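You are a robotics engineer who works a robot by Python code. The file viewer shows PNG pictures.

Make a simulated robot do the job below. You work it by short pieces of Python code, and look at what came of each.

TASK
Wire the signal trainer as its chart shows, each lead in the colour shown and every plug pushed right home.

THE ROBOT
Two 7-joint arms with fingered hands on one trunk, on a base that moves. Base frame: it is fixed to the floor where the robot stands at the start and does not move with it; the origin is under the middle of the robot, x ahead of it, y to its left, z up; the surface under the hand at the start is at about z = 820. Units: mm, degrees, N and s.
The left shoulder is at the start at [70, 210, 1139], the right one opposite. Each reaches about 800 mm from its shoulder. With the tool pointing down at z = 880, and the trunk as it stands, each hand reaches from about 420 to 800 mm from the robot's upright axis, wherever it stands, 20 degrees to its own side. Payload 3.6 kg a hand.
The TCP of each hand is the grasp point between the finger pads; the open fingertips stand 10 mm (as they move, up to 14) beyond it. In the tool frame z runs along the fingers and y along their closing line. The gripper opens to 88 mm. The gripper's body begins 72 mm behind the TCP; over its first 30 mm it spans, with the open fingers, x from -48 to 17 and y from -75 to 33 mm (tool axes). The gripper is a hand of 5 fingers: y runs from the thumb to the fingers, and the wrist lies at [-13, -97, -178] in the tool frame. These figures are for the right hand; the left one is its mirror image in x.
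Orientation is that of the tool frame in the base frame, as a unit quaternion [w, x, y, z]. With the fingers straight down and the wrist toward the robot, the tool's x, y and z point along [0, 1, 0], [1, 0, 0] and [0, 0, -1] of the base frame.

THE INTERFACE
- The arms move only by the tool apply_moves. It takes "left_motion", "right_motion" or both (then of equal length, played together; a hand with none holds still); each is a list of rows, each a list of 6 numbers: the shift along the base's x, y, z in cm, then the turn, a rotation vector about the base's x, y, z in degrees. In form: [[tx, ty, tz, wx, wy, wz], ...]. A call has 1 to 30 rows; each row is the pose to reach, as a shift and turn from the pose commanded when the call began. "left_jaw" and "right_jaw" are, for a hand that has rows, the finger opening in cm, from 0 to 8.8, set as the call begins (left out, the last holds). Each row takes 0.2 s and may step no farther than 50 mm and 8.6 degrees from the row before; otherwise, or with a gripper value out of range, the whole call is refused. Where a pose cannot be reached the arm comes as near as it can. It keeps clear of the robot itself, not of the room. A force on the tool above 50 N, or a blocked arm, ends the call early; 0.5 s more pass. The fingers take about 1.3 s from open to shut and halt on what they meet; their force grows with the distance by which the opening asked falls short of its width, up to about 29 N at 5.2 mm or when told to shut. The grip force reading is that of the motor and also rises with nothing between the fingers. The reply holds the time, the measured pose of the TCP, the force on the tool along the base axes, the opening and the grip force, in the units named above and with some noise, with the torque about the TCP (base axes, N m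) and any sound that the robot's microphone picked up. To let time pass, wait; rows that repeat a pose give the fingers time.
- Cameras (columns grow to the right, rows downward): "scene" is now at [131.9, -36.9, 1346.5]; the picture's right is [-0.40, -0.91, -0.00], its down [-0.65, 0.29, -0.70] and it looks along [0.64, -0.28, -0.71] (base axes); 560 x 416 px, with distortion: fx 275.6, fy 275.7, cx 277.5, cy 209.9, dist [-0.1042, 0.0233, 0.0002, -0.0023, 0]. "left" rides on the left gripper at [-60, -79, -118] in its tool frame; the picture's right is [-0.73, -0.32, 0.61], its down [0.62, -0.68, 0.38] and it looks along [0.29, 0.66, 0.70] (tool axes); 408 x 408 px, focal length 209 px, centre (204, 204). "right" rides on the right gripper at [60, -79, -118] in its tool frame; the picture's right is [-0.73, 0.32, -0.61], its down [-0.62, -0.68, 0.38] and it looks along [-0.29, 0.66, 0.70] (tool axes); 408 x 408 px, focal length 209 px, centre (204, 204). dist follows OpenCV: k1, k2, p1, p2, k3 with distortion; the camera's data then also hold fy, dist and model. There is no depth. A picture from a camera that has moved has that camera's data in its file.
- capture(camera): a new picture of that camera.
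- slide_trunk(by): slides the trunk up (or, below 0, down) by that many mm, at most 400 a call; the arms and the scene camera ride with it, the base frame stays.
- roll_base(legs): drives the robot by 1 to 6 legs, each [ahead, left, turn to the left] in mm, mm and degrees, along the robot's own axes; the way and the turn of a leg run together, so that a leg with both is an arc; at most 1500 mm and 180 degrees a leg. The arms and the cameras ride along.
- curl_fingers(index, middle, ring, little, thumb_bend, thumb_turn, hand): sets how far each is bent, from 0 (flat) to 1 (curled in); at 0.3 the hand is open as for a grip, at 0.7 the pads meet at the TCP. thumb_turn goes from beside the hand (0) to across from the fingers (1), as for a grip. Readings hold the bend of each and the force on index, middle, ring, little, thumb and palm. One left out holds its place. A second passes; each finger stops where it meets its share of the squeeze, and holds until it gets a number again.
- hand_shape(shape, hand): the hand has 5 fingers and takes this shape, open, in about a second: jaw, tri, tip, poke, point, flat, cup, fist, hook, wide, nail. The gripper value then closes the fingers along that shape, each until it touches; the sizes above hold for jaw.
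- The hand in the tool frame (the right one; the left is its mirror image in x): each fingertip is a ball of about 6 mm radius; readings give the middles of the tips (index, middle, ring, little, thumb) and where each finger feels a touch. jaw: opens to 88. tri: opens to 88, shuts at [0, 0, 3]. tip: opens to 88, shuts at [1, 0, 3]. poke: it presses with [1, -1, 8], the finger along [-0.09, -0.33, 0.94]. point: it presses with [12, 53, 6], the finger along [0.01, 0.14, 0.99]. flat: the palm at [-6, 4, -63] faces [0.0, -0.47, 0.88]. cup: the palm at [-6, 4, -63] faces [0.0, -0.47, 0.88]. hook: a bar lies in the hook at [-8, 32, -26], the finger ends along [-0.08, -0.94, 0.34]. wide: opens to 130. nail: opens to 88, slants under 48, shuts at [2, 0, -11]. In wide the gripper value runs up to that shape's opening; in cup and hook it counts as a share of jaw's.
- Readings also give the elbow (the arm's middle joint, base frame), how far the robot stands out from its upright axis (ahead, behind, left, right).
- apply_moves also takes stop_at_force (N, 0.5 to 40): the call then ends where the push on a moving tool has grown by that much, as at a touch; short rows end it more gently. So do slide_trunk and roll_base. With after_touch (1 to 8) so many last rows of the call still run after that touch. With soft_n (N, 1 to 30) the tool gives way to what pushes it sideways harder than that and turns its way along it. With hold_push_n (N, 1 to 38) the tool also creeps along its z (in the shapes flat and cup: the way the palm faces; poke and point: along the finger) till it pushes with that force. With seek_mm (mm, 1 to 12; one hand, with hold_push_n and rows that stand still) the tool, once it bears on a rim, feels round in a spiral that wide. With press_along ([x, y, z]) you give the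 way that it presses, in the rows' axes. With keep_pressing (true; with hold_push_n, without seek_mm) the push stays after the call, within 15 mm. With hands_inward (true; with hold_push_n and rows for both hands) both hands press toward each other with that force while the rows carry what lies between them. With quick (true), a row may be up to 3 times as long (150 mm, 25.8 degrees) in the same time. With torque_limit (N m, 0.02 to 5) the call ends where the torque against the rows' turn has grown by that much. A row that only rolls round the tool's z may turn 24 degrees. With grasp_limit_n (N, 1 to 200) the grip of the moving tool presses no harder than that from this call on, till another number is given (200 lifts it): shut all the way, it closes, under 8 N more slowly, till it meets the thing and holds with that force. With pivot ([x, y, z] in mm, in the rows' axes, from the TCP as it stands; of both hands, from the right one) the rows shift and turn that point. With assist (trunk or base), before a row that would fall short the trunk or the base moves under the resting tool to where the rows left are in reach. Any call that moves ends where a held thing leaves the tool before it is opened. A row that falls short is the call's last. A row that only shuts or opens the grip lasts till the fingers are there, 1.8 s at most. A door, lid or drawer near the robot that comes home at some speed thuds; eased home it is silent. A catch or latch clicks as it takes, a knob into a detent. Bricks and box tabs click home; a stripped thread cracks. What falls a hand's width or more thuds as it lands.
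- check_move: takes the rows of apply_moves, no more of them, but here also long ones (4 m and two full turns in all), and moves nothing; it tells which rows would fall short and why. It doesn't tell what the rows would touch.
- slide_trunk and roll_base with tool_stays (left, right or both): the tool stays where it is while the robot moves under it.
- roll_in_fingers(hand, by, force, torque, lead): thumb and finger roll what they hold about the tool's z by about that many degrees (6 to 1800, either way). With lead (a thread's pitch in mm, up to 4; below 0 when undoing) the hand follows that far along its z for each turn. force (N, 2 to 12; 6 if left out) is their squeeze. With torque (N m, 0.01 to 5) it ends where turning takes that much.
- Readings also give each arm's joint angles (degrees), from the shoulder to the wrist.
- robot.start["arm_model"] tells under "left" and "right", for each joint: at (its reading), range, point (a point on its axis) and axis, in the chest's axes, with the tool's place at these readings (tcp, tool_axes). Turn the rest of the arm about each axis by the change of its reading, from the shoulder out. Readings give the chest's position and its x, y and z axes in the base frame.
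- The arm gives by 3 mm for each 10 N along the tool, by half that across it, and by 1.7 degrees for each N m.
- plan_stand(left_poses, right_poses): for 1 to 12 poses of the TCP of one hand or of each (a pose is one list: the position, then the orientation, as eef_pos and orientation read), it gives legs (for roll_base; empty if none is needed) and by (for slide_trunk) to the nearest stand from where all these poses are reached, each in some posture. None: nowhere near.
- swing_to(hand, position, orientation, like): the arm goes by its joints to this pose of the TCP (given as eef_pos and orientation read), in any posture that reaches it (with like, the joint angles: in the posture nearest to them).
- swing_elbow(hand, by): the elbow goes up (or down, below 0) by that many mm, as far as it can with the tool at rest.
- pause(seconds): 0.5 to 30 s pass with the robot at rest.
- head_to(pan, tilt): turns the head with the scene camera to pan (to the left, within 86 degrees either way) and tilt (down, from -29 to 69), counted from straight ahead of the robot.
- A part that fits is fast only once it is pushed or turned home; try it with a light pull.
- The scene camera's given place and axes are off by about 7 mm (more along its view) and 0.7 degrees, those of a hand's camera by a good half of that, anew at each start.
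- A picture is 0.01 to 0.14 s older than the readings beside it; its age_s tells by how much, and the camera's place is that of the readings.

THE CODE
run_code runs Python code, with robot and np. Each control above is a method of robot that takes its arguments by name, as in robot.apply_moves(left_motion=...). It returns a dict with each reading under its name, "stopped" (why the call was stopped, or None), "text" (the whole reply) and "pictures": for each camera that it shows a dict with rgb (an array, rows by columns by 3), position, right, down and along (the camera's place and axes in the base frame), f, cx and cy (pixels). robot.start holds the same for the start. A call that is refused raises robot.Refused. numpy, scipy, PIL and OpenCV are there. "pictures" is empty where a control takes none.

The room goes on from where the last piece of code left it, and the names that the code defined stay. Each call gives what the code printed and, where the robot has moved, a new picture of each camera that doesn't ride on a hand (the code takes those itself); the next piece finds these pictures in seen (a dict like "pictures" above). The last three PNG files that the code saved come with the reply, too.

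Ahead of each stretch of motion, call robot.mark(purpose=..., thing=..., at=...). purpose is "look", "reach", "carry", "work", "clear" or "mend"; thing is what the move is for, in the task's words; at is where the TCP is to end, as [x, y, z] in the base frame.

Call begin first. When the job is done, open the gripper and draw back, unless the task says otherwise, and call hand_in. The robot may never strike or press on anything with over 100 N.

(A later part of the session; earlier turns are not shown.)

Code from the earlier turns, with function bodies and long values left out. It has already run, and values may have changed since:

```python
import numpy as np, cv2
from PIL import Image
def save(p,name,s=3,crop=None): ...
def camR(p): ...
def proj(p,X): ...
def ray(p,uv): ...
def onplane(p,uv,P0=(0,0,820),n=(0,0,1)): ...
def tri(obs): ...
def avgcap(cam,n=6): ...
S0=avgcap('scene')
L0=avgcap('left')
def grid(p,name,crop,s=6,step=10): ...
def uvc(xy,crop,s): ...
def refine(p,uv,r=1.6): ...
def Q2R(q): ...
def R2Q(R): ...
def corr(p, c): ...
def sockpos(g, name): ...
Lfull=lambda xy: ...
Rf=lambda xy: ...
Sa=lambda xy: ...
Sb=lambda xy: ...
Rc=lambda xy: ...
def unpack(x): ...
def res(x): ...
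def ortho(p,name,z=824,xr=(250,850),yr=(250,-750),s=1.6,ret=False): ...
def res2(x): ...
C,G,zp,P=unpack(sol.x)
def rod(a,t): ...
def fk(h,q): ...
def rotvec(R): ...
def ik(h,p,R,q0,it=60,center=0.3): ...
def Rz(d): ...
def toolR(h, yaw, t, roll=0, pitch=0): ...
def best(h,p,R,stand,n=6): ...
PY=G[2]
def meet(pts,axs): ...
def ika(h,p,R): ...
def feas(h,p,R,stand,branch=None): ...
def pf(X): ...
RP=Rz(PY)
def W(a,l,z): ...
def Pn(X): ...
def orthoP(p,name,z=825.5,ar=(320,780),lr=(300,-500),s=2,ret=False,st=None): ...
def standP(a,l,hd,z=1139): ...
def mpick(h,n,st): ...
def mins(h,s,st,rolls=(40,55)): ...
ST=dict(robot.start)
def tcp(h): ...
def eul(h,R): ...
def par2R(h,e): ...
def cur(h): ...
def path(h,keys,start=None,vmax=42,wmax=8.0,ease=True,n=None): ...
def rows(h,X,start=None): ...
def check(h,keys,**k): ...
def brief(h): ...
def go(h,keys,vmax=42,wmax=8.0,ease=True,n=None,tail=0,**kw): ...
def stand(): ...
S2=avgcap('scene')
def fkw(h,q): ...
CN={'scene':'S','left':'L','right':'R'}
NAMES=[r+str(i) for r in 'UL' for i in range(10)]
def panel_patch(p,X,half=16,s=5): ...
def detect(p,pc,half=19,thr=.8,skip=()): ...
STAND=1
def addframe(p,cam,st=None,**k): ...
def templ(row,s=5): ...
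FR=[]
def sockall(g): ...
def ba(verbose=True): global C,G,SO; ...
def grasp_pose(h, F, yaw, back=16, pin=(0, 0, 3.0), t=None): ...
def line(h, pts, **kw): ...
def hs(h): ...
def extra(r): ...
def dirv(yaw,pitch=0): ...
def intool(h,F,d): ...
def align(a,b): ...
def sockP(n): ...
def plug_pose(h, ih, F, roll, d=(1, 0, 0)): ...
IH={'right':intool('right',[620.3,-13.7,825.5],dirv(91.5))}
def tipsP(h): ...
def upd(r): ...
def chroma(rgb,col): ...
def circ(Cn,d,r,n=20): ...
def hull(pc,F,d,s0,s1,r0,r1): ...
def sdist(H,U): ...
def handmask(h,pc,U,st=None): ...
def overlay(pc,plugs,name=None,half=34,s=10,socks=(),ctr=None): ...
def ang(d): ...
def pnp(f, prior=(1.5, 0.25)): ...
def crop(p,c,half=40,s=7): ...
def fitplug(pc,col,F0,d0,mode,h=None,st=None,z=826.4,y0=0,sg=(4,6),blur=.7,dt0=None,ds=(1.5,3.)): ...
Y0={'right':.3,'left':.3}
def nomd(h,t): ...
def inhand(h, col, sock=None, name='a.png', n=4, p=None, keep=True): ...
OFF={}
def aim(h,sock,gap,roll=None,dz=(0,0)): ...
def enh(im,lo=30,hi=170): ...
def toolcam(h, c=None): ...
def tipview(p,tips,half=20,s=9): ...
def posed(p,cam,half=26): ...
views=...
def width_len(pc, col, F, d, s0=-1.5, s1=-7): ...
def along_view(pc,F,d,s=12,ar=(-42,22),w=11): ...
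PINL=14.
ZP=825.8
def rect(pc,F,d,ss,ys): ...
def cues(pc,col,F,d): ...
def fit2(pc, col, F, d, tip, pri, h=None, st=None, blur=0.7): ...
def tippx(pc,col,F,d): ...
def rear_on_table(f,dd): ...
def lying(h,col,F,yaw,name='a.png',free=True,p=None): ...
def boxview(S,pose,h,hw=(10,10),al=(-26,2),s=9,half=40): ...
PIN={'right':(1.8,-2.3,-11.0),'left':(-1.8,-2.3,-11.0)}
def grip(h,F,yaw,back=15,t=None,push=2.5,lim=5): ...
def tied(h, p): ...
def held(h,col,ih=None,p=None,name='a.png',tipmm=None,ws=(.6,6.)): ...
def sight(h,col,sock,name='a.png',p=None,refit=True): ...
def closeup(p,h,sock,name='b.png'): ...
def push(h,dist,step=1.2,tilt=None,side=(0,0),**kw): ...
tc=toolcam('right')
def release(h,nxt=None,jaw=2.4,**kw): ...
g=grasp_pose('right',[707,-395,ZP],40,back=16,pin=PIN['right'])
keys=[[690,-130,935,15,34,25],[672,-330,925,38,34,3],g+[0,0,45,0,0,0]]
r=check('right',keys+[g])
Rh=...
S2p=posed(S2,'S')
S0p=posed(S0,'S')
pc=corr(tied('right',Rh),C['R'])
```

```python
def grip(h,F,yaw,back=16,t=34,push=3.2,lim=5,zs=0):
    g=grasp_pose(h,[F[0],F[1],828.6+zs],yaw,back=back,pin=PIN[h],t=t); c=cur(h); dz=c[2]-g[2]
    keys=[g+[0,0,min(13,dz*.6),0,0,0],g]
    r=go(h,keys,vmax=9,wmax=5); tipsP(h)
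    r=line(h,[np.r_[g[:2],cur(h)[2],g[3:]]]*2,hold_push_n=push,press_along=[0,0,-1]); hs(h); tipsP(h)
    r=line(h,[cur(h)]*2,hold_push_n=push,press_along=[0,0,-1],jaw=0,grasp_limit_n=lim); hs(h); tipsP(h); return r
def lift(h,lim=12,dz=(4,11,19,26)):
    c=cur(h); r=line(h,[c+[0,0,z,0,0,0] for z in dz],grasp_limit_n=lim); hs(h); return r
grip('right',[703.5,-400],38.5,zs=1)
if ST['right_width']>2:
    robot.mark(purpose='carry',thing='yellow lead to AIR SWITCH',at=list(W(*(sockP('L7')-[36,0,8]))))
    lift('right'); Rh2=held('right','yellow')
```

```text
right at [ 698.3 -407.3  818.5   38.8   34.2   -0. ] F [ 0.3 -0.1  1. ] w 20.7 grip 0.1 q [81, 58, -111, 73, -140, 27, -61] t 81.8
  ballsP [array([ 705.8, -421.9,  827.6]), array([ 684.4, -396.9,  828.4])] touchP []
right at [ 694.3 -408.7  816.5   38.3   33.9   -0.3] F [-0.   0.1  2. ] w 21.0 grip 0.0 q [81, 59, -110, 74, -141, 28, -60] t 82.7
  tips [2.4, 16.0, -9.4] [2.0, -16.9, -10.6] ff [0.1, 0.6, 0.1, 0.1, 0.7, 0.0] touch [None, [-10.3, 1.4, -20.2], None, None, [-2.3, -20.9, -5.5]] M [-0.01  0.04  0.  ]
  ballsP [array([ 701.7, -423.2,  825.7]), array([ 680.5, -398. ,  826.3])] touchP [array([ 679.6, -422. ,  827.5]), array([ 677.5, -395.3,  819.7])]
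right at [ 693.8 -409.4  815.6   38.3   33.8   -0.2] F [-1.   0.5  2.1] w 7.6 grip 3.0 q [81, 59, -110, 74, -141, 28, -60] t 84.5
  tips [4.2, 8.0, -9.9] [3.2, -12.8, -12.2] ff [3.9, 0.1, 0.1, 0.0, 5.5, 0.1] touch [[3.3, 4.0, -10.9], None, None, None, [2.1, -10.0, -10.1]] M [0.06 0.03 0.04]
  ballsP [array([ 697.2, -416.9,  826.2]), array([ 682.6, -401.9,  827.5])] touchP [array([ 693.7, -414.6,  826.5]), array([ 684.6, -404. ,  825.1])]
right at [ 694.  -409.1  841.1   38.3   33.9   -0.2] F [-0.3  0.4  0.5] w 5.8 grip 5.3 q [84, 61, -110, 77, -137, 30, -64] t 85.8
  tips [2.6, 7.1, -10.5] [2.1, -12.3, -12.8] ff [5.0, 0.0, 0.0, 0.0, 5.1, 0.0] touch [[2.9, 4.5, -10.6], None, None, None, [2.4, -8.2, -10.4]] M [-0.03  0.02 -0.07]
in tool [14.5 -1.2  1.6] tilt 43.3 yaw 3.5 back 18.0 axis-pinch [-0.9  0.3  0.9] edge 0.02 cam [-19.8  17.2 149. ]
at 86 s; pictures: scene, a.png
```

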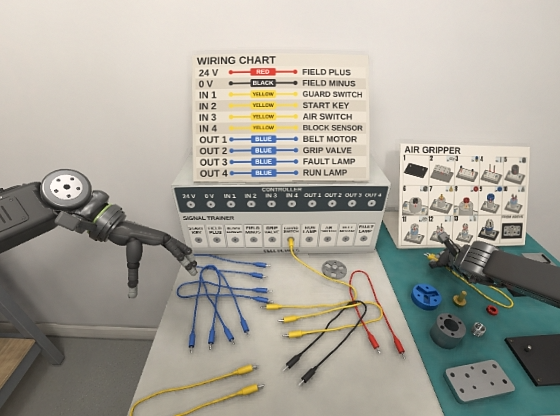

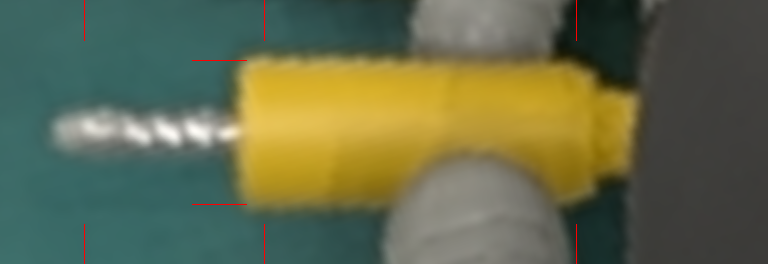

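```python
def tipfind(pc,F,d):
    ss=np.arange(8,21.5,.05); ys=np.arange(-4,4.01,.1); I=rect(pc,F,d,ss,ys); g=I@[.3,.59,.11]
    c=g[abs(ys)<.7].mean(0); bg=np.median(c[ss>19.5]); e=c-bg; k=np.where((abs(e)>19)&(ss<19.2))[0]
    if not len(k): return 14.
    i=k[-1]; sg=np.sign(e[i]); pk=(e[max(0,i-24):i+1]*sg).max()
    if pk<30:
        k2=np.where((-e*sg>45)&(ss<ss[i])&(ss>ss[i]-1.3))[0]
        if len(k2) and sg>0 and bg>120: i=k2[-1]; sg=-sg; pk=(e[max(0,i-24):i+1]*sg).max()
    pk=min(pk,80); j=np.where((e*sg>pk*.45)&(ss<ss[i]+1))[0][-1]
    return ss[j]
def tippx(pc,col,F,d): return proj(pc,F+tipfind(pc,F,d)*d)[0]
for nm,k,col,(a,l,y) in(('F1','R1','yellow',(539,-8,101)),('F1','R2','yellow',(539,-8,101)),('E2','R2','yellow',(581,-21,96)),('E1','R3','yellow',(620,-18,91)),('E2','R3','yellow',(581,-21,96))):
    pc=views[k]; F,d,q,e=fitplug(pc,col,W(a,l,826),RP@dirv(y),'table',z=ZP); print(round(tipfind(pc,F,d),2),cues(pc,col,F,d)['tip'])
held('right','yellow',p=Rh2);
```

```text
14.3 14.15
14.1 14.0
14.15 14.05
13.8 13.75
14.25 14.2
in tool [16.8 -3.9 -1.7] tilt 30.8 yaw -5.2 back 17.5 axis-pinch [-0.6  0.3  1. ] edge -0.18 cam [-20.3  16.3 144.3]
at 86 s; pictures: a.png
```

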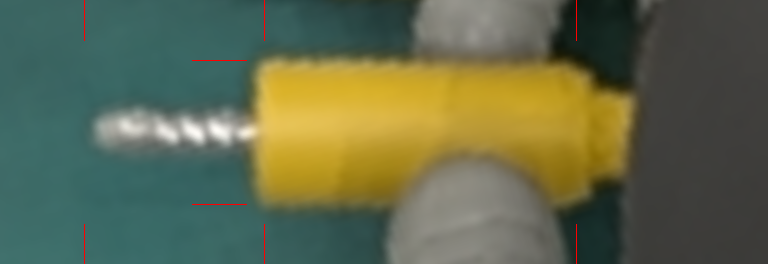

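```python
keys=[[700,-402,950,36,34,5],[695,-390,1045,28,33,15]]
r=check('right',keys+[[670,-250,1040,10,32,35],[690,-140,920,0,31,45],[715,-125,868,-3,30,45]])
r=go('right',keys,vmax=26); hs('right')
S5=avgcap('scene'); grid(S5,'a.png',(340,150,560,370),5,20)
p=avgcap('right'); save(p,'b.png',2)
```

```text
16 rows: every row is in reach
right fingertips at the last pose, as now bent (base frame): [[649.0, -324.0, 871.0], [618.0, -328.0, 897.0], [604.0, -321.0, 898.0], [595.0, -316.0, 897.0], [651.0, -311.0, 885.0]]
right at [ 695.5 -391.9 1046.2   28.1   33.1   14.9] F [-0.1 -0.2 -0.4] w 5.7 grip 5.4 q [107, 60, -102, 76, -102, 63, -83] t 88.3
  tips [2.6, 7.1, -10.5] [2.1, -12.3, -12.8] ff [5.0, 0.1, 0.0, 0.1, 5.1, 0.0] touch [[3.8, 3.8, -10.2], None, None, None, [1.9, -8.4, -10.3]] M [-0.02  0.02 -0.03]
at 89 s; pictures: scene, a.png, b.png
```

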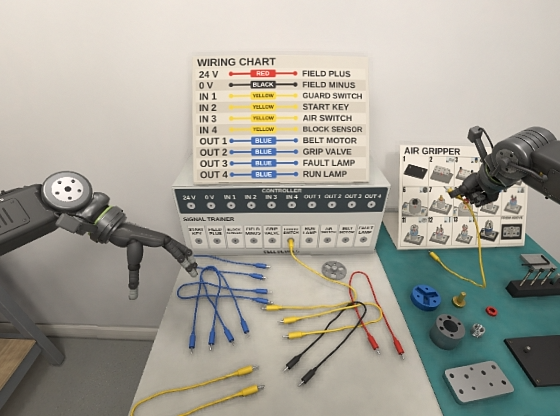

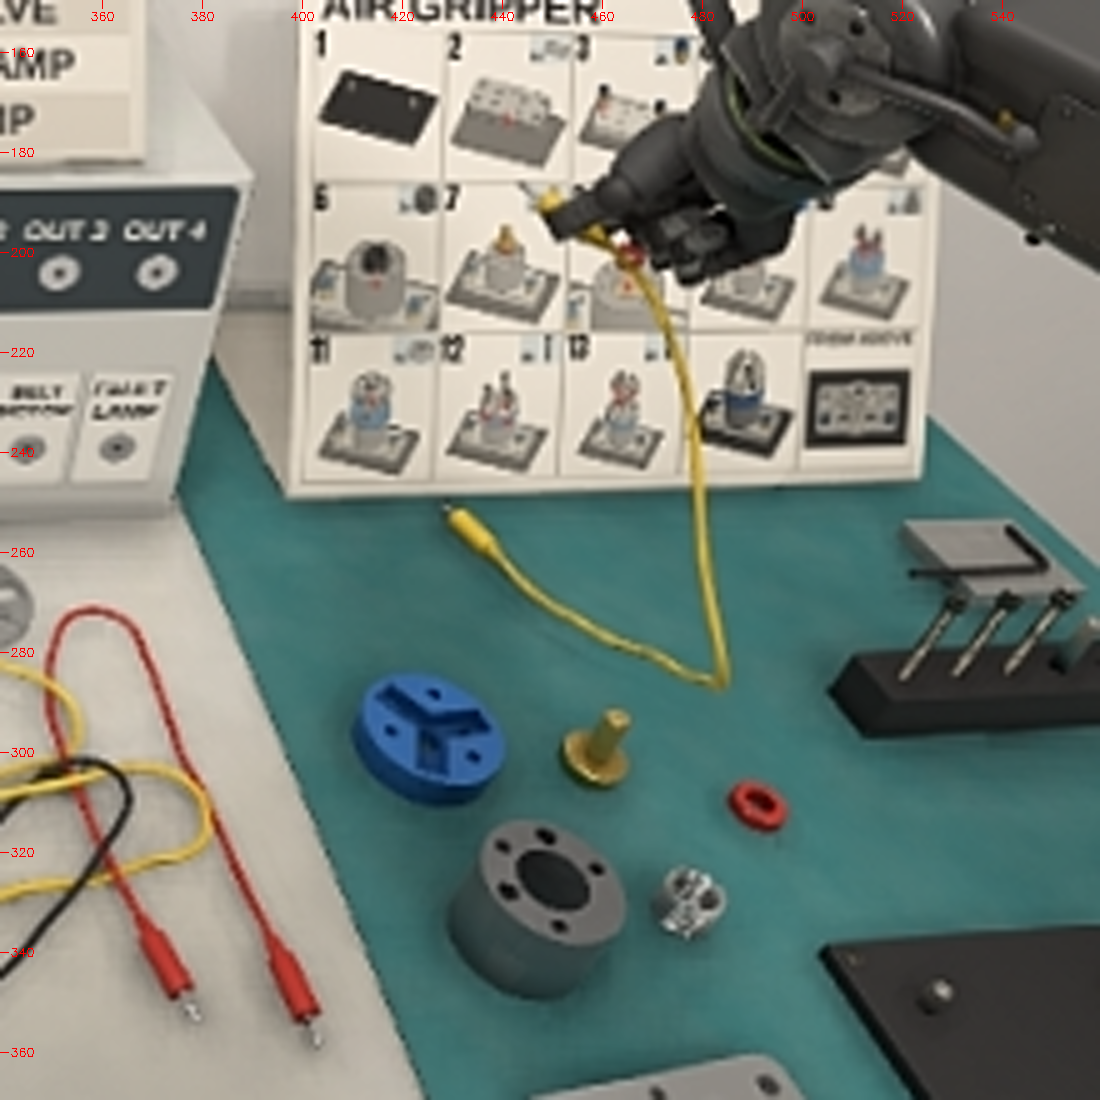

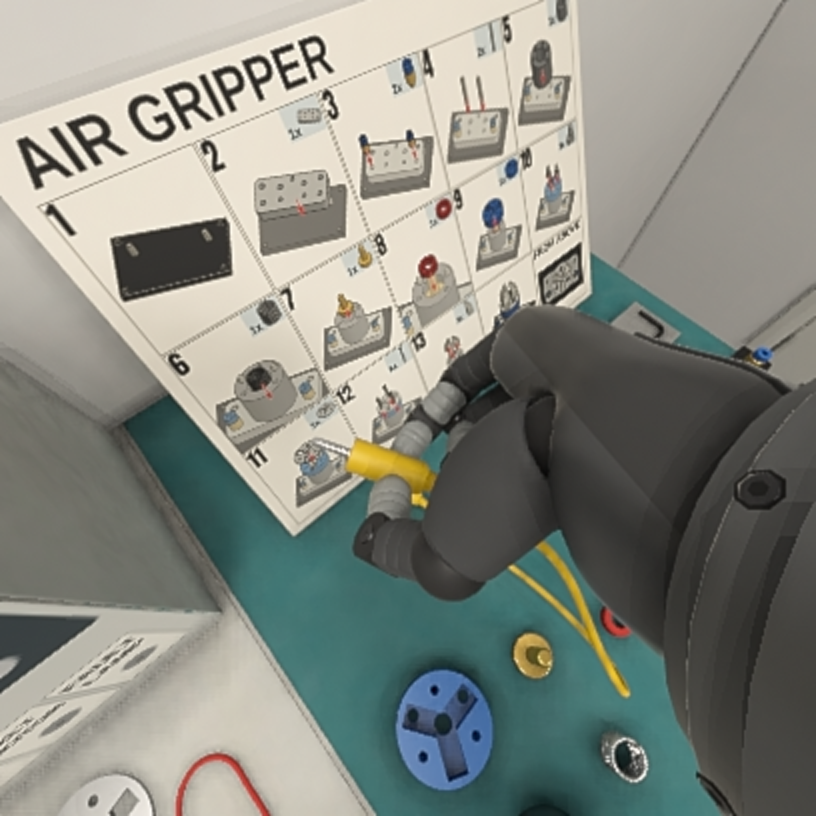

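```python
sc=corr(S5,C['S']); pc=corr(tied('right',p),C['R'])
for nm,a,b in(('apex',uvc((720,686),(340,150),5),(313,347)),('brass top',uvc((617,717),(340,150),5),(272,328)),('blue top',uvc((432,722),(340,150),5),(221.5,361))):
    X,e=tri([(sc,a),(pc,b)]); print(nm,Pn(X),e)
print(Pn(onplane(sc,[uvc((555,878),(340,150),5)],(0,0,865))),Pn(onplane(sc,[uvc((538,945),(340,150),5)],(0,0,820))))
```

```text
apex [ 544.12 -436.4   912.88] [array([0.5, 0. ]), array([-0.9,  0.1])]
brass top [ 573.28 -427.27  857.43] [array([0.3, 0.1]), array([-0.4,  0.1])]
blue top [ 590.36 -348.09  837.96] [array([0.3, 0.1]), array([-0.5,  0. ])]
[[ 487.85 -347.27  865.  ]] [[ 483.86 -355.69  820.  ]]
at 89 s; pictures: none, as the robot has not moved
```

```python
pre=plug_pose('right',IH['right'],sockP('L7')-[27,0,0],45); print(pre)
keys=[[678,-290,1048,14,32,25],[672,-150,1025,2,31,38],[690,-124,925,-4,29,44],pre]
r=go('right',keys,vmax=30); hs('right')
Rh3=avgcap('right'); 
held('right','yellow',ih=IH['right'],p=Rh3,name='b.png'); sight('right','yellow','L7',p=Rh3,refit=False);
```

```text
[ 712.68 -121.88  865.27   -7.29   25.71   44.62]
right at [ 712.6 -118.6  864.8   -7.1   25.9   44.6] F [ 0.5 -0.2 -1.1] w 4.2 grip 5.2 q [94, 28, -115, 74, -95, 53, -16] t 92.9
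  tips [2.6, 7.1, -10.5] [1.0, -12.4, -10.7] ff [6.6, 0.0, 0.1, 0.0, 6.5, 0.0] touch [[2.6, 3.0, -9.1], None, None, None, [2.0, -8.3, -11.4]] M [ 0.04 -0.05  0.02]
in tool [21.9 -7.6 -3.6] tilt 16.9 yaw -13.7 back 21.8 axis-pinch [-0.2  0.2  0.9] edge -0.49 cam [-24.1  14.9 139.1]
sockets ['L6', 'L7', 'L8', 'L9'] off [-0.   1.4  0.5] dir [-3.4 15.9]
   tip-socket [-9.9  0.5  8.3]  face-socket [-23.4   1.3   4.4]
at 93 s; pictures: scene, b.png, a.png
```

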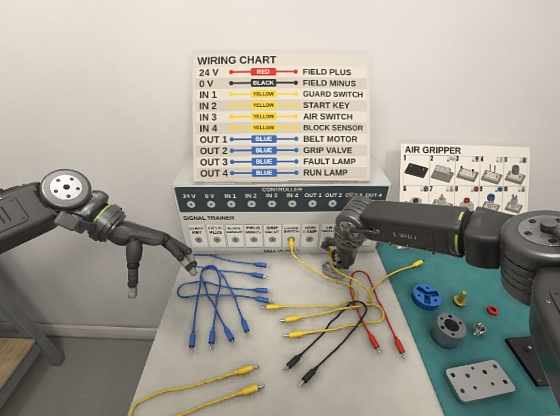

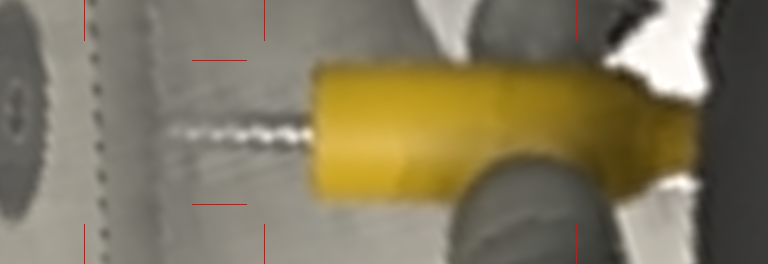

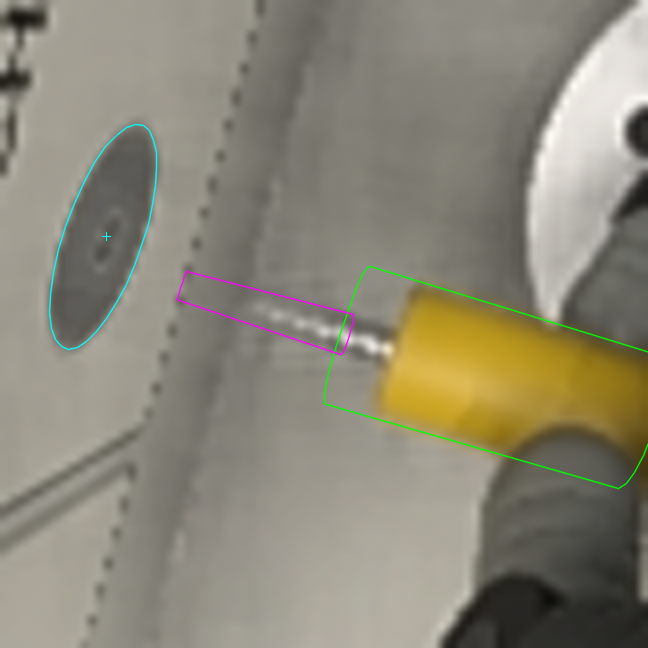

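```python
def ihd(h,t,y): 
    v=nomd(h,t)*np.cos(np.radians(y)); v[1]=np.sin(np.radians(y)); return v
IH['right']=(np.array([16.8,-3.9,-1.7]),ihd('right',30.8,-5.2))
sight('right','yellow','L7',p=Rh3)
Image.fromarray(np.hstack([crop(Rh2,(178,232),34,10),enh(crop(Rh3,(178,232),34,10),20,200)])).save('b.png')
```

```text
moved in hand [-0.1 -0.6 -0.1] 1.5 deg sockets ['L6', 'L7', 'L8', 'L9'] off [-0.   1.4  0.5] dir [-1.   1.2]
   tip-socket [-13.2   2.   -0.2]  face-socket [-27.2   2.3  -0.5]
at 93 s; pictures: a.png, b.png
```

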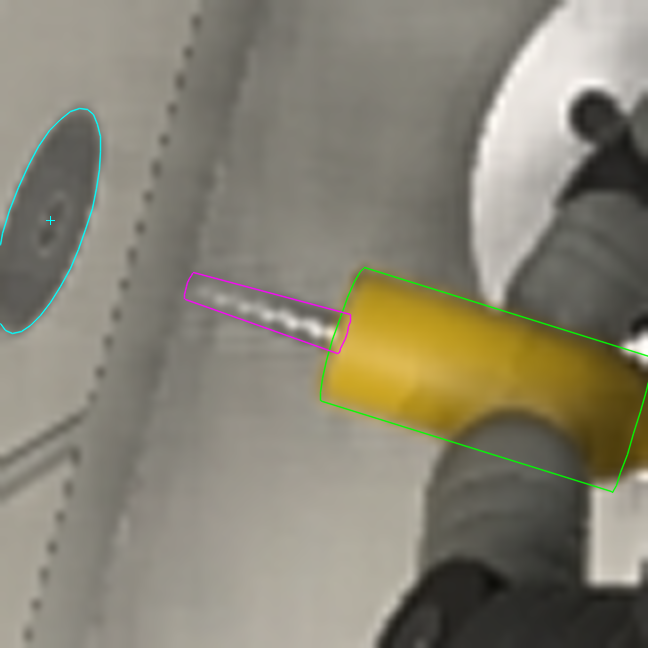

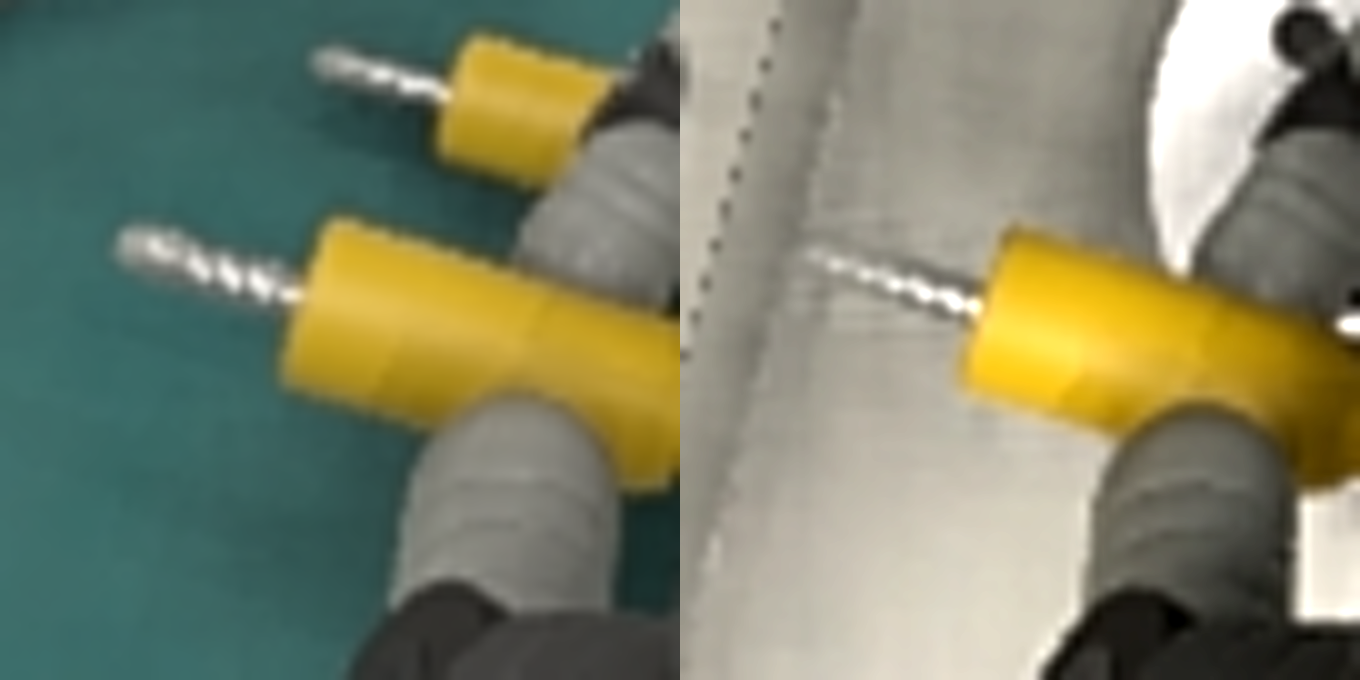

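```python
def sight(h,col,sock,name='a.png',p=None,refit=True):
    cam=CN[h]; new=p is None; p=p or avgcap(h,6); pt=tied(h,p); pc=corr(pt,C[cam]); pp,R=tcp(h); F,d=pp+R@IH[h][0],R@IH[h][1]
    det=detect(p,pc,half=24,thr=.88); off=np.zeros(3); f=dict(p={a:b for a,b in pt.items() if a!='rgb'},cam=cam,st=STAND,d=det)
    if len(det)>=2:
        if new: FR.append(f)
        x,er=pnp(f); pf_=corr(pt,C[cam]+x); X=sockpos(G,sock); off=pc['position']+camR(pc).T@(camR(pf_)@(X-pf_['position']))-X
        OFF[h]=Pn(off)
    else: off=RP@OFF.get(h,np.zeros(3))
    if refit:
        F0,d0=F,d; y=R[:,1]; T=np.array(ST[h+'_fingertips']); pm=(T[0]+T[4])/2
        def pri(f,dd):
            ft,dt=R.T@(f-pp),R.T@dd; q=ft+((pm-ft)@dt)*dt
            return [(q[1]-pm[1]-Y0[h])/.05,np.degrees((dd-d0)@y)/.1]
        F,d,e=fit2(pc,col,F,d,None,pri,h=h); ch=np.degrees(np.arccos(min(1,d@d0))); print('moved in hand',(R.T@(F-F0)).round(1),'%.1f deg'%ch,end=' '); IH[h]=intool(h,Pn(F),Pn(d))
    print('sockets',list(det),'off',OFF[h].round(1),'dir',ang(d)); GAP[h]=Pn(F-off)-sockP(sock); print('   tip-socket',(Pn(F+PINL*d-off)-sockP(sock)).round(1),' face-socket',GAP[h].round(1),'camera off panel %.0f'%(sockP(sock)[0]-Pn(pc['position']-off)[0]))
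    if name: overlay(pc,[(F,d)],name,half=36,s=7,socks=[sockpos(G,sock)+off],ctr=proj(pc,F+2*d)[0])
    return p
GAP={}
IH['right']=(np.array([16.8,-3.9,-1.7]),ihd('right',30.8,-5.2))
sight('right','yellow','L7',p=Rh3,name=None)
def enter(h,col,sock,dz=(0,0),force=3.5,depth=5.5):
    robot.mark(purpose='work',thing=col+' plug into '+LABEL[sock],at=list(W(*aim(h,sock,0)[:3])))
    g0=-GAP[h][0]; gs=[g for g in(g0-2.5,g0-5.5,g0-8.5,g0-11.5) if g>17.5]+list(np.arange(16.8,14-depth-.01,-.9))
    r=line(h,[aim(h,sock,g,dz=dz) for g in gs],stop_at_force=force); hs(h); extra(r); p=sight(h,col,sock); return p
LABEL=dict(zip(NAMES,['24 V','0 V','IN 1','IN 2','IN 3','IN 4','OUT 1','OUT 2','OUT 3','OUT 4','START KEY','FIELD PLUS','BLOCK SENSOR','FIELD MINUS','GRIP VALVE','GUARD SWITCH','RUN LAMP','AIR SWITCH','BELT MOTOR','FAULT LAMP']))
p=enter('right','yellow','L7'); closeup(p,'right','L7')
```

```text
moved in hand [-0.4 -0.   0.7] 1.5 deg sockets ['L6', 'L7', 'L8', 'L9'] off [-0.   1.4  0.5] dir [-1.   1.2]
   tip-socket [-13.1   2.3  -1.2]  face-socket [-27.1   2.5  -1.5] camera off panel 49
STOPPED: stopped in row 11 (right hand): the force on the tool changed by as much as was asked; the commanded pose now lies on the row's line, as far along as the tool got
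right at [ 725.5 -123.9  865.8   -7.3   24.    44.5] F [-4.1 -0.6 -1.1] w 4.1 grip 7.8 q [93, 26, -113, 67, -91, 55, -23] t 95.7
  tips [4.4, 7.3, -9.6] [1.0, -12.4, -10.7] ff [8.3, 0.0, 0.0, 0.0, 7.5, 0.0] touch [[4.1, 3.7, -10.4], None, None, None, [2.0, -8.6, -10.5]] M [ 0.    0.03 -0.03]
  > stopped in row 11 (right hand): the force on the tool changed by as much as was asked; the commanded pose now lies on the row's line, as far along as the tool got
moved in hand [-0.8  0.2  0.2] 3.6 deg sockets ['L6', 'L7', 'L8', 'L9'] off [-0.1  0.4  0.5] dir [ 2.6 -2.7]
   tip-socket [-0.4 -0.6 -2. ]  face-socket [-14.4  -1.3  -1.4] camera off panel 32
at 96 s; pictures: scene, a.png, b.png
```

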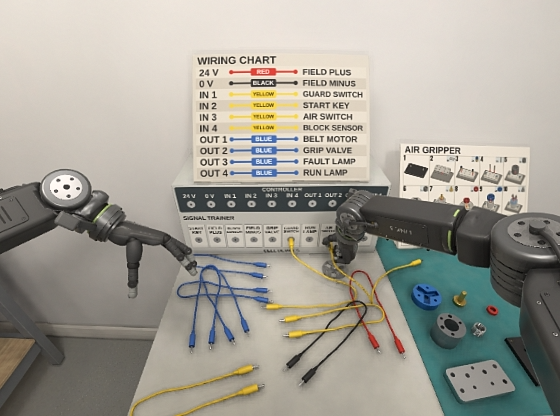

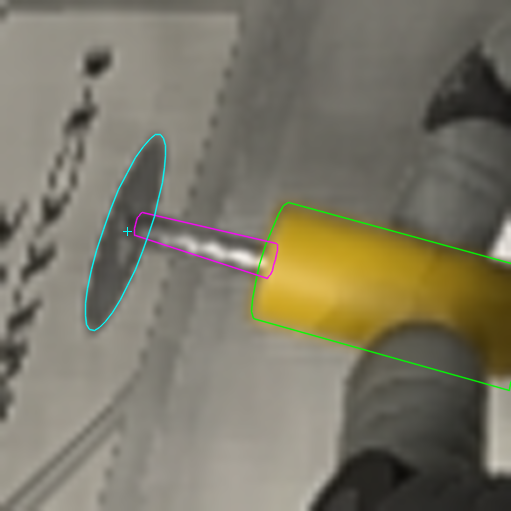

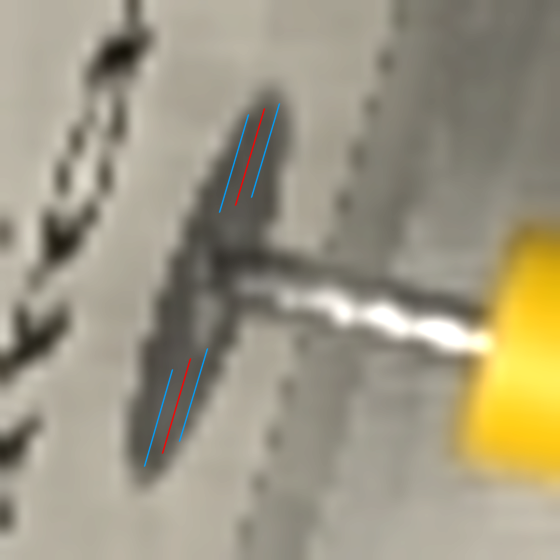

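```python
def nudge_model(h,deg):
    # turn the held plug's model about the pinch, away from the camera by deg
    ft,dt=IH[h]; T=np.array(ST[h+'_fingertips']); pm=(T[0]+T[4])/2; s=(ft-pm)@dt; q=ft-s*dt; v=ft-toolcam(h)['position']; v-=(v@dt)*dt; v/=np.linalg.norm(v)
    d2=dt*np.cos(np.radians(deg))+v*np.sin(np.radians(deg)); IH[h]=(q+s*d2,d2)
def retry(h,col,sock,dz=(0,0),force=3.5,depth=5.5):
    robot.mark(purpose='mend',thing=col+' plug into '+LABEL[sock],at=list(W(*aim(h,sock,0)[:3])))
    c=cur(h); a=aim(h,sock,18.5,dz=dz); line(h,[c-[2,0,0,0,0,0],c-[4,0,0,0,0,0],(a+c-[4,0,0,0,0,0])/2,a,a]); hs(h)
    p=sight(h,col,sock,name=None); return enter(h,col,sock,dz=dz,force=force,depth=depth)
nudge_model('right',2.0)
p=retry('right','yellow','L7'); closeup(p,'right','L7')
```

```text
right at [ 723.  -121.1  866.    -5.9   30.4   44. ] F [-0.1 -0.2 -1.1] w 4.5 grip 5.5 q [94, 27, -116, 73, -99, 52, -11] t 97.3
  tips [3.3, 6.9, -10.4] [2.1, -12.9, -11.5] ff [6.8, 0.0, 0.1, 0.1, 6.6, 0.1] touch [[2.6, 3.1, -10.1], None, None, None, [2.3, -8.1, -11.6]] M [ 0.02  0.01 -0.02]
moved in hand [ 2.2 -0.5 -1.9] 8.3 deg sockets ['L6', 'L7', 'L8', 'L9'] off [-0.3  0.8 -0.3] dir [-5.8  5.8]
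   tip-socket [-2.9 -2.3  3.9]  face-socket [-16.8  -0.9   2.5] camera off panel 47
STOPPED: stopped in row 10 (right hand): the force on the tool changed by as much as was asked; the commanded pose now lies on the row's line, as far along as the tool got
right at [ 727.9 -123.8  867.3   -6.2   22.2   43.7] F [-1.7 -0.4 -0.4] w 4.6 grip 11.5 q [92, 25, -112, 63, -89, 56, -29] t 100.9
  tips [3.3, 6.9, -10.4] [1.5, -12.3, -12.0] ff [12.4, 0.0, 0.0, 0.0, 11.7, 0.0] touch [[3.2, 3.1, -9.3], None, None, None, [2.7, -7.2, -11.5]] M [-0.01  0.02 -0.01]
  > stopped in row 10 (right hand): the force on the tool changed by as much as was asked; the commanded pose now lies on the row's line, as far along as the tool got
moved in hand [-1.2  0.3  0.1] 4.0 deg sockets ['L6'] off [-0.3  0.8 -0.3] dir [ 2.4 -3. ]
   tip-socket [ 2.6 -1.4  0.9]  face-socket [-11.4  -2.    1.7] camera off panel 24
at 101 s; pictures: scene, a.png, b.png
```

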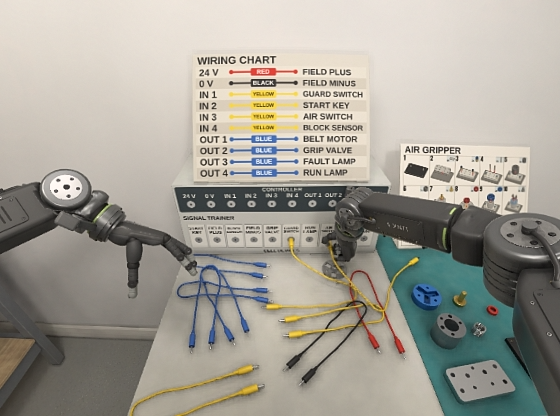

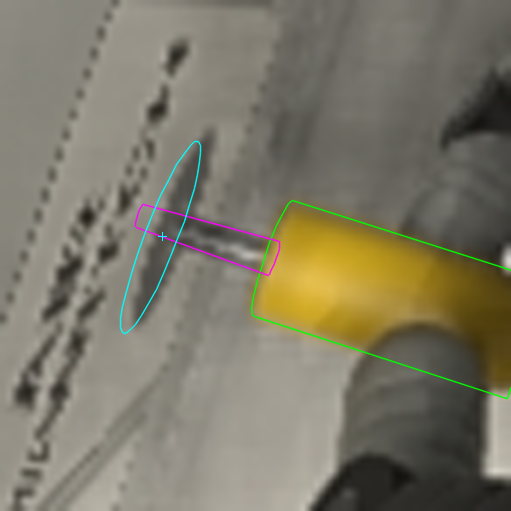

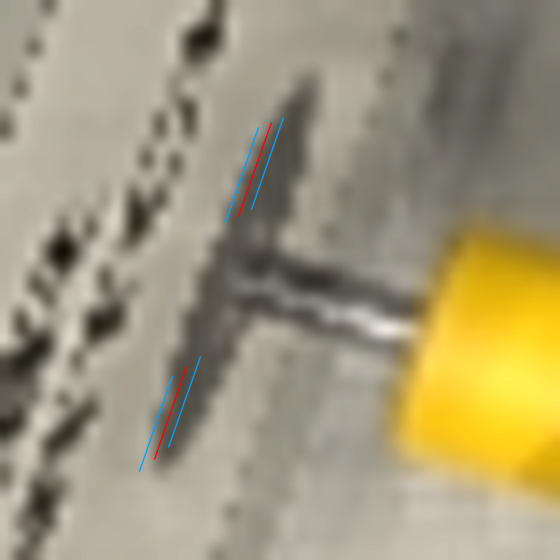

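```python
r=push('right',16.5,step=1.3,tilt=29,side=(.8,-1.0),stop_at_force=19,grasp_limit_n=26); hs('right'); extra(r)
p=sight('right','yellow','L7'); closeup(p,'right','L7')
```

```text
right at [ 744.8 -122.2  865.2   -6.1   29.1   43.8] F [-11.8  -0.3   0.1] w 3.9 grip 25.2 q [92, 24, -114, 63, -94, 53, -20] t 103.9
  tips [3.3, 6.9, -10.4] [-1.6, -9.8, -11.6] ff [26.4, 0.1, 0.0, 0.0, 26.4, 0.0] touch [[3.2, 4.2, -10.0], None, None, None, [-1.0, -6.8, -12.3]] M [-0.02 -0.08 -0.09]
  > heard: snap
moved in hand [-4.1  1.4  1. ] 6.2 deg sockets ['L9'] off [-0.3  0.8 -0.3] dir [ 1.9 -2.4]
   tip-socket [15.4  0.3 -2.8]  face-socket [ 1.4 -0.1 -2.3] camera off panel 23
at 104 s; pictures: scene, a.png, b.png
```

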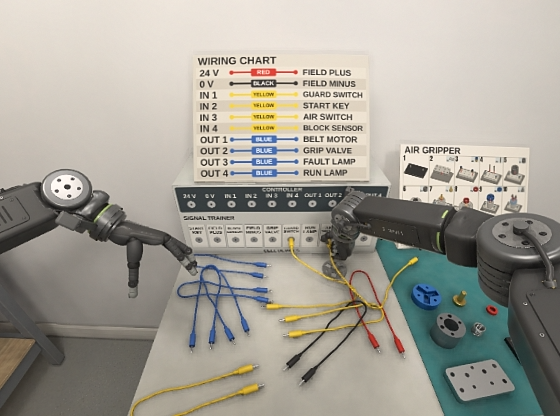

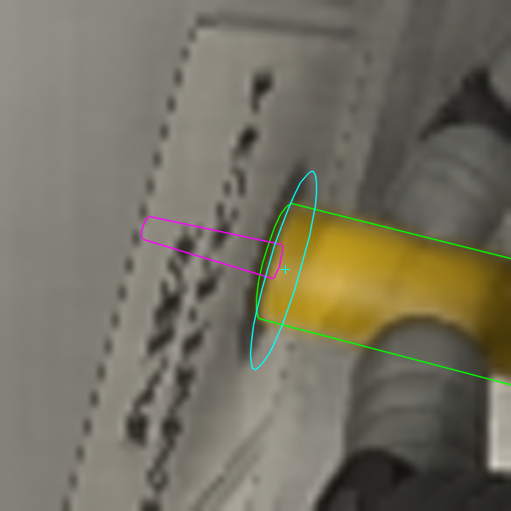

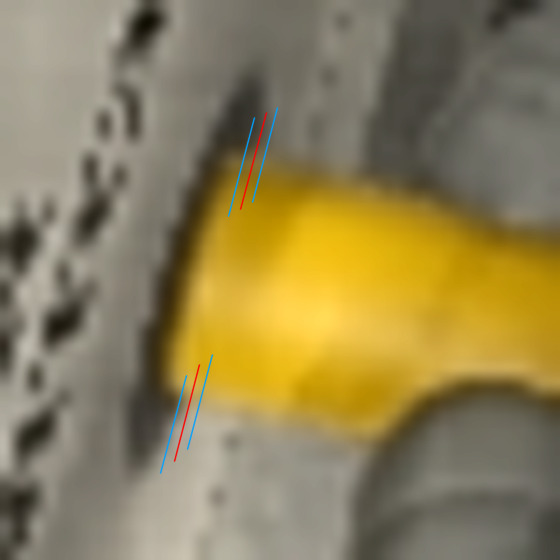

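```python
r=push('right',-6,step=2); hs('right')
release('right')
for zs,nm in((875,'L'),(990,'U')):
  print(nm,'socket lateral from base',list(range(50,-451,-50)))
  for hd,a in((0,45),(-15,20),(15,20)):
    for hz in(1139,1200,1260):
        print('  hd',hd,'trunk',hz,' '.join('%3d'%min(feas('right',W(aa,y,zs-9),toolR('right',PY,32,0),standP(a,0,hd,hz),1)[0] for aa in(715,744)) for y in range(50,-451,-50)))
```

```text
right at [ 741.6 -122.   865.1   -5.9   29.2   43.8] F [ 0.3 -1.1 -0.7] w 3.0 grip 12.1 q [92, 24, -114, 65, -95, 53, -18] t 105.1
  tips [3.3, 6.9, -10.4] [0.0, -10.9, -12.4] ff [19.0, 0.0, 0.1, 0.0, 18.3, 0.0] touch [[3.7, 3.9, -10.0], None, None, None, [0.9, -6.2, -10.7]] M [0.01 0.01 0.02]
right at [ 718.7 -142.   888.    -5.8   29.2   43.8] F [0.1 0.  0.5] w 22.9 grip 0.1 q [97, 31, -115, 75, -97, 54, -15] t 107.4
L socket lateral from base [50, 0, -50, -100, -150, -200, -250, -300, -350, -400, -450]
  hd 0 trunk 1139 -99 -99   0   6   8   8  10  12  14  17  21
  hd 0 trunk 1200 -99 -99 -99   5   9  11  12  14  18  21  22
  hd 0 trunk 1260 -99 -99 -99 -99 -99  10  15  18  17  12  -4
  hd -15 trunk 1139 -99 -99 -99 -99 -99 -99 -99 -99 -99 -99 -99
  hd -15 trunk 1200 -99 -99 -99 -99 -99 -99 -99 -99 -99 -99 -99
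  hd -15 trunk 1260 -99 -99 -99 -99 -99 -99 -99 -99 -99 -99 -99
  hd 15 trunk 1139 -99   2   4   5   4   7   9  13  16  20  26
  hd 15 trunk 1200 -99 -99   6   6   8   9  12  16  20  24  29
  hd 15 trunk 1260 -99 -99 -99  10  11  14  17  21  24  27  18
U socket lateral from base [50, 0, -50, -100, -150, -200, -250, -300, -350, -400, -450]
  hd 0 trunk 1139 -99 -99   2   5   6   6   6   8  11  12  15
  hd 0 trunk 1200 -99 -99   4   5   6   7   9  10  12  15  18
  hd 0 trunk 1260 -99 -99  -5   6   8   9  10  12  14  18  22
  hd -15 trunk 1139 -99 -99 -99 -99 -99 -99 -99 -99 -99 -99 -99
  hd -15 trunk 1200 -99 -99 -99 -99 -99 -99 -99 -99 -99 -99 -99
  hd -15 trunk 1260 -99 -99 -99 -99 -99 -99 -99 -99 -99 -99 -99
  hd 15 trunk 1139  -2   0   1   2   2   2   6  10  14  19  25
  hd 15 trunk 1200 -99   2   2   2   4   4   6  10  15  20  25
  hd 15 trunk 1260 -99   3   4   5   5   7   9  13  16  21  26
at 107 s; pictures: scene
```

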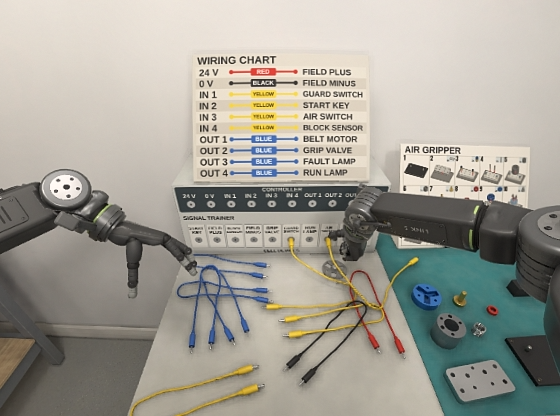

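```python
orthoP(views['R1'],'a.png',823,(480,770),(280,20),4,st=20)
L5_=avgcap('left'); orthoP(corr(L0,C['L']),'b.png',823,(460,770),(280,20),3.5,st=20)
S6=avgcap('scene'); orthoP(corr(S6,C['S']),'c.png',824,(370,770),(280,-460),2.1);
```

```text
at 107 s; pictures: a.png, b.png, c.png
```

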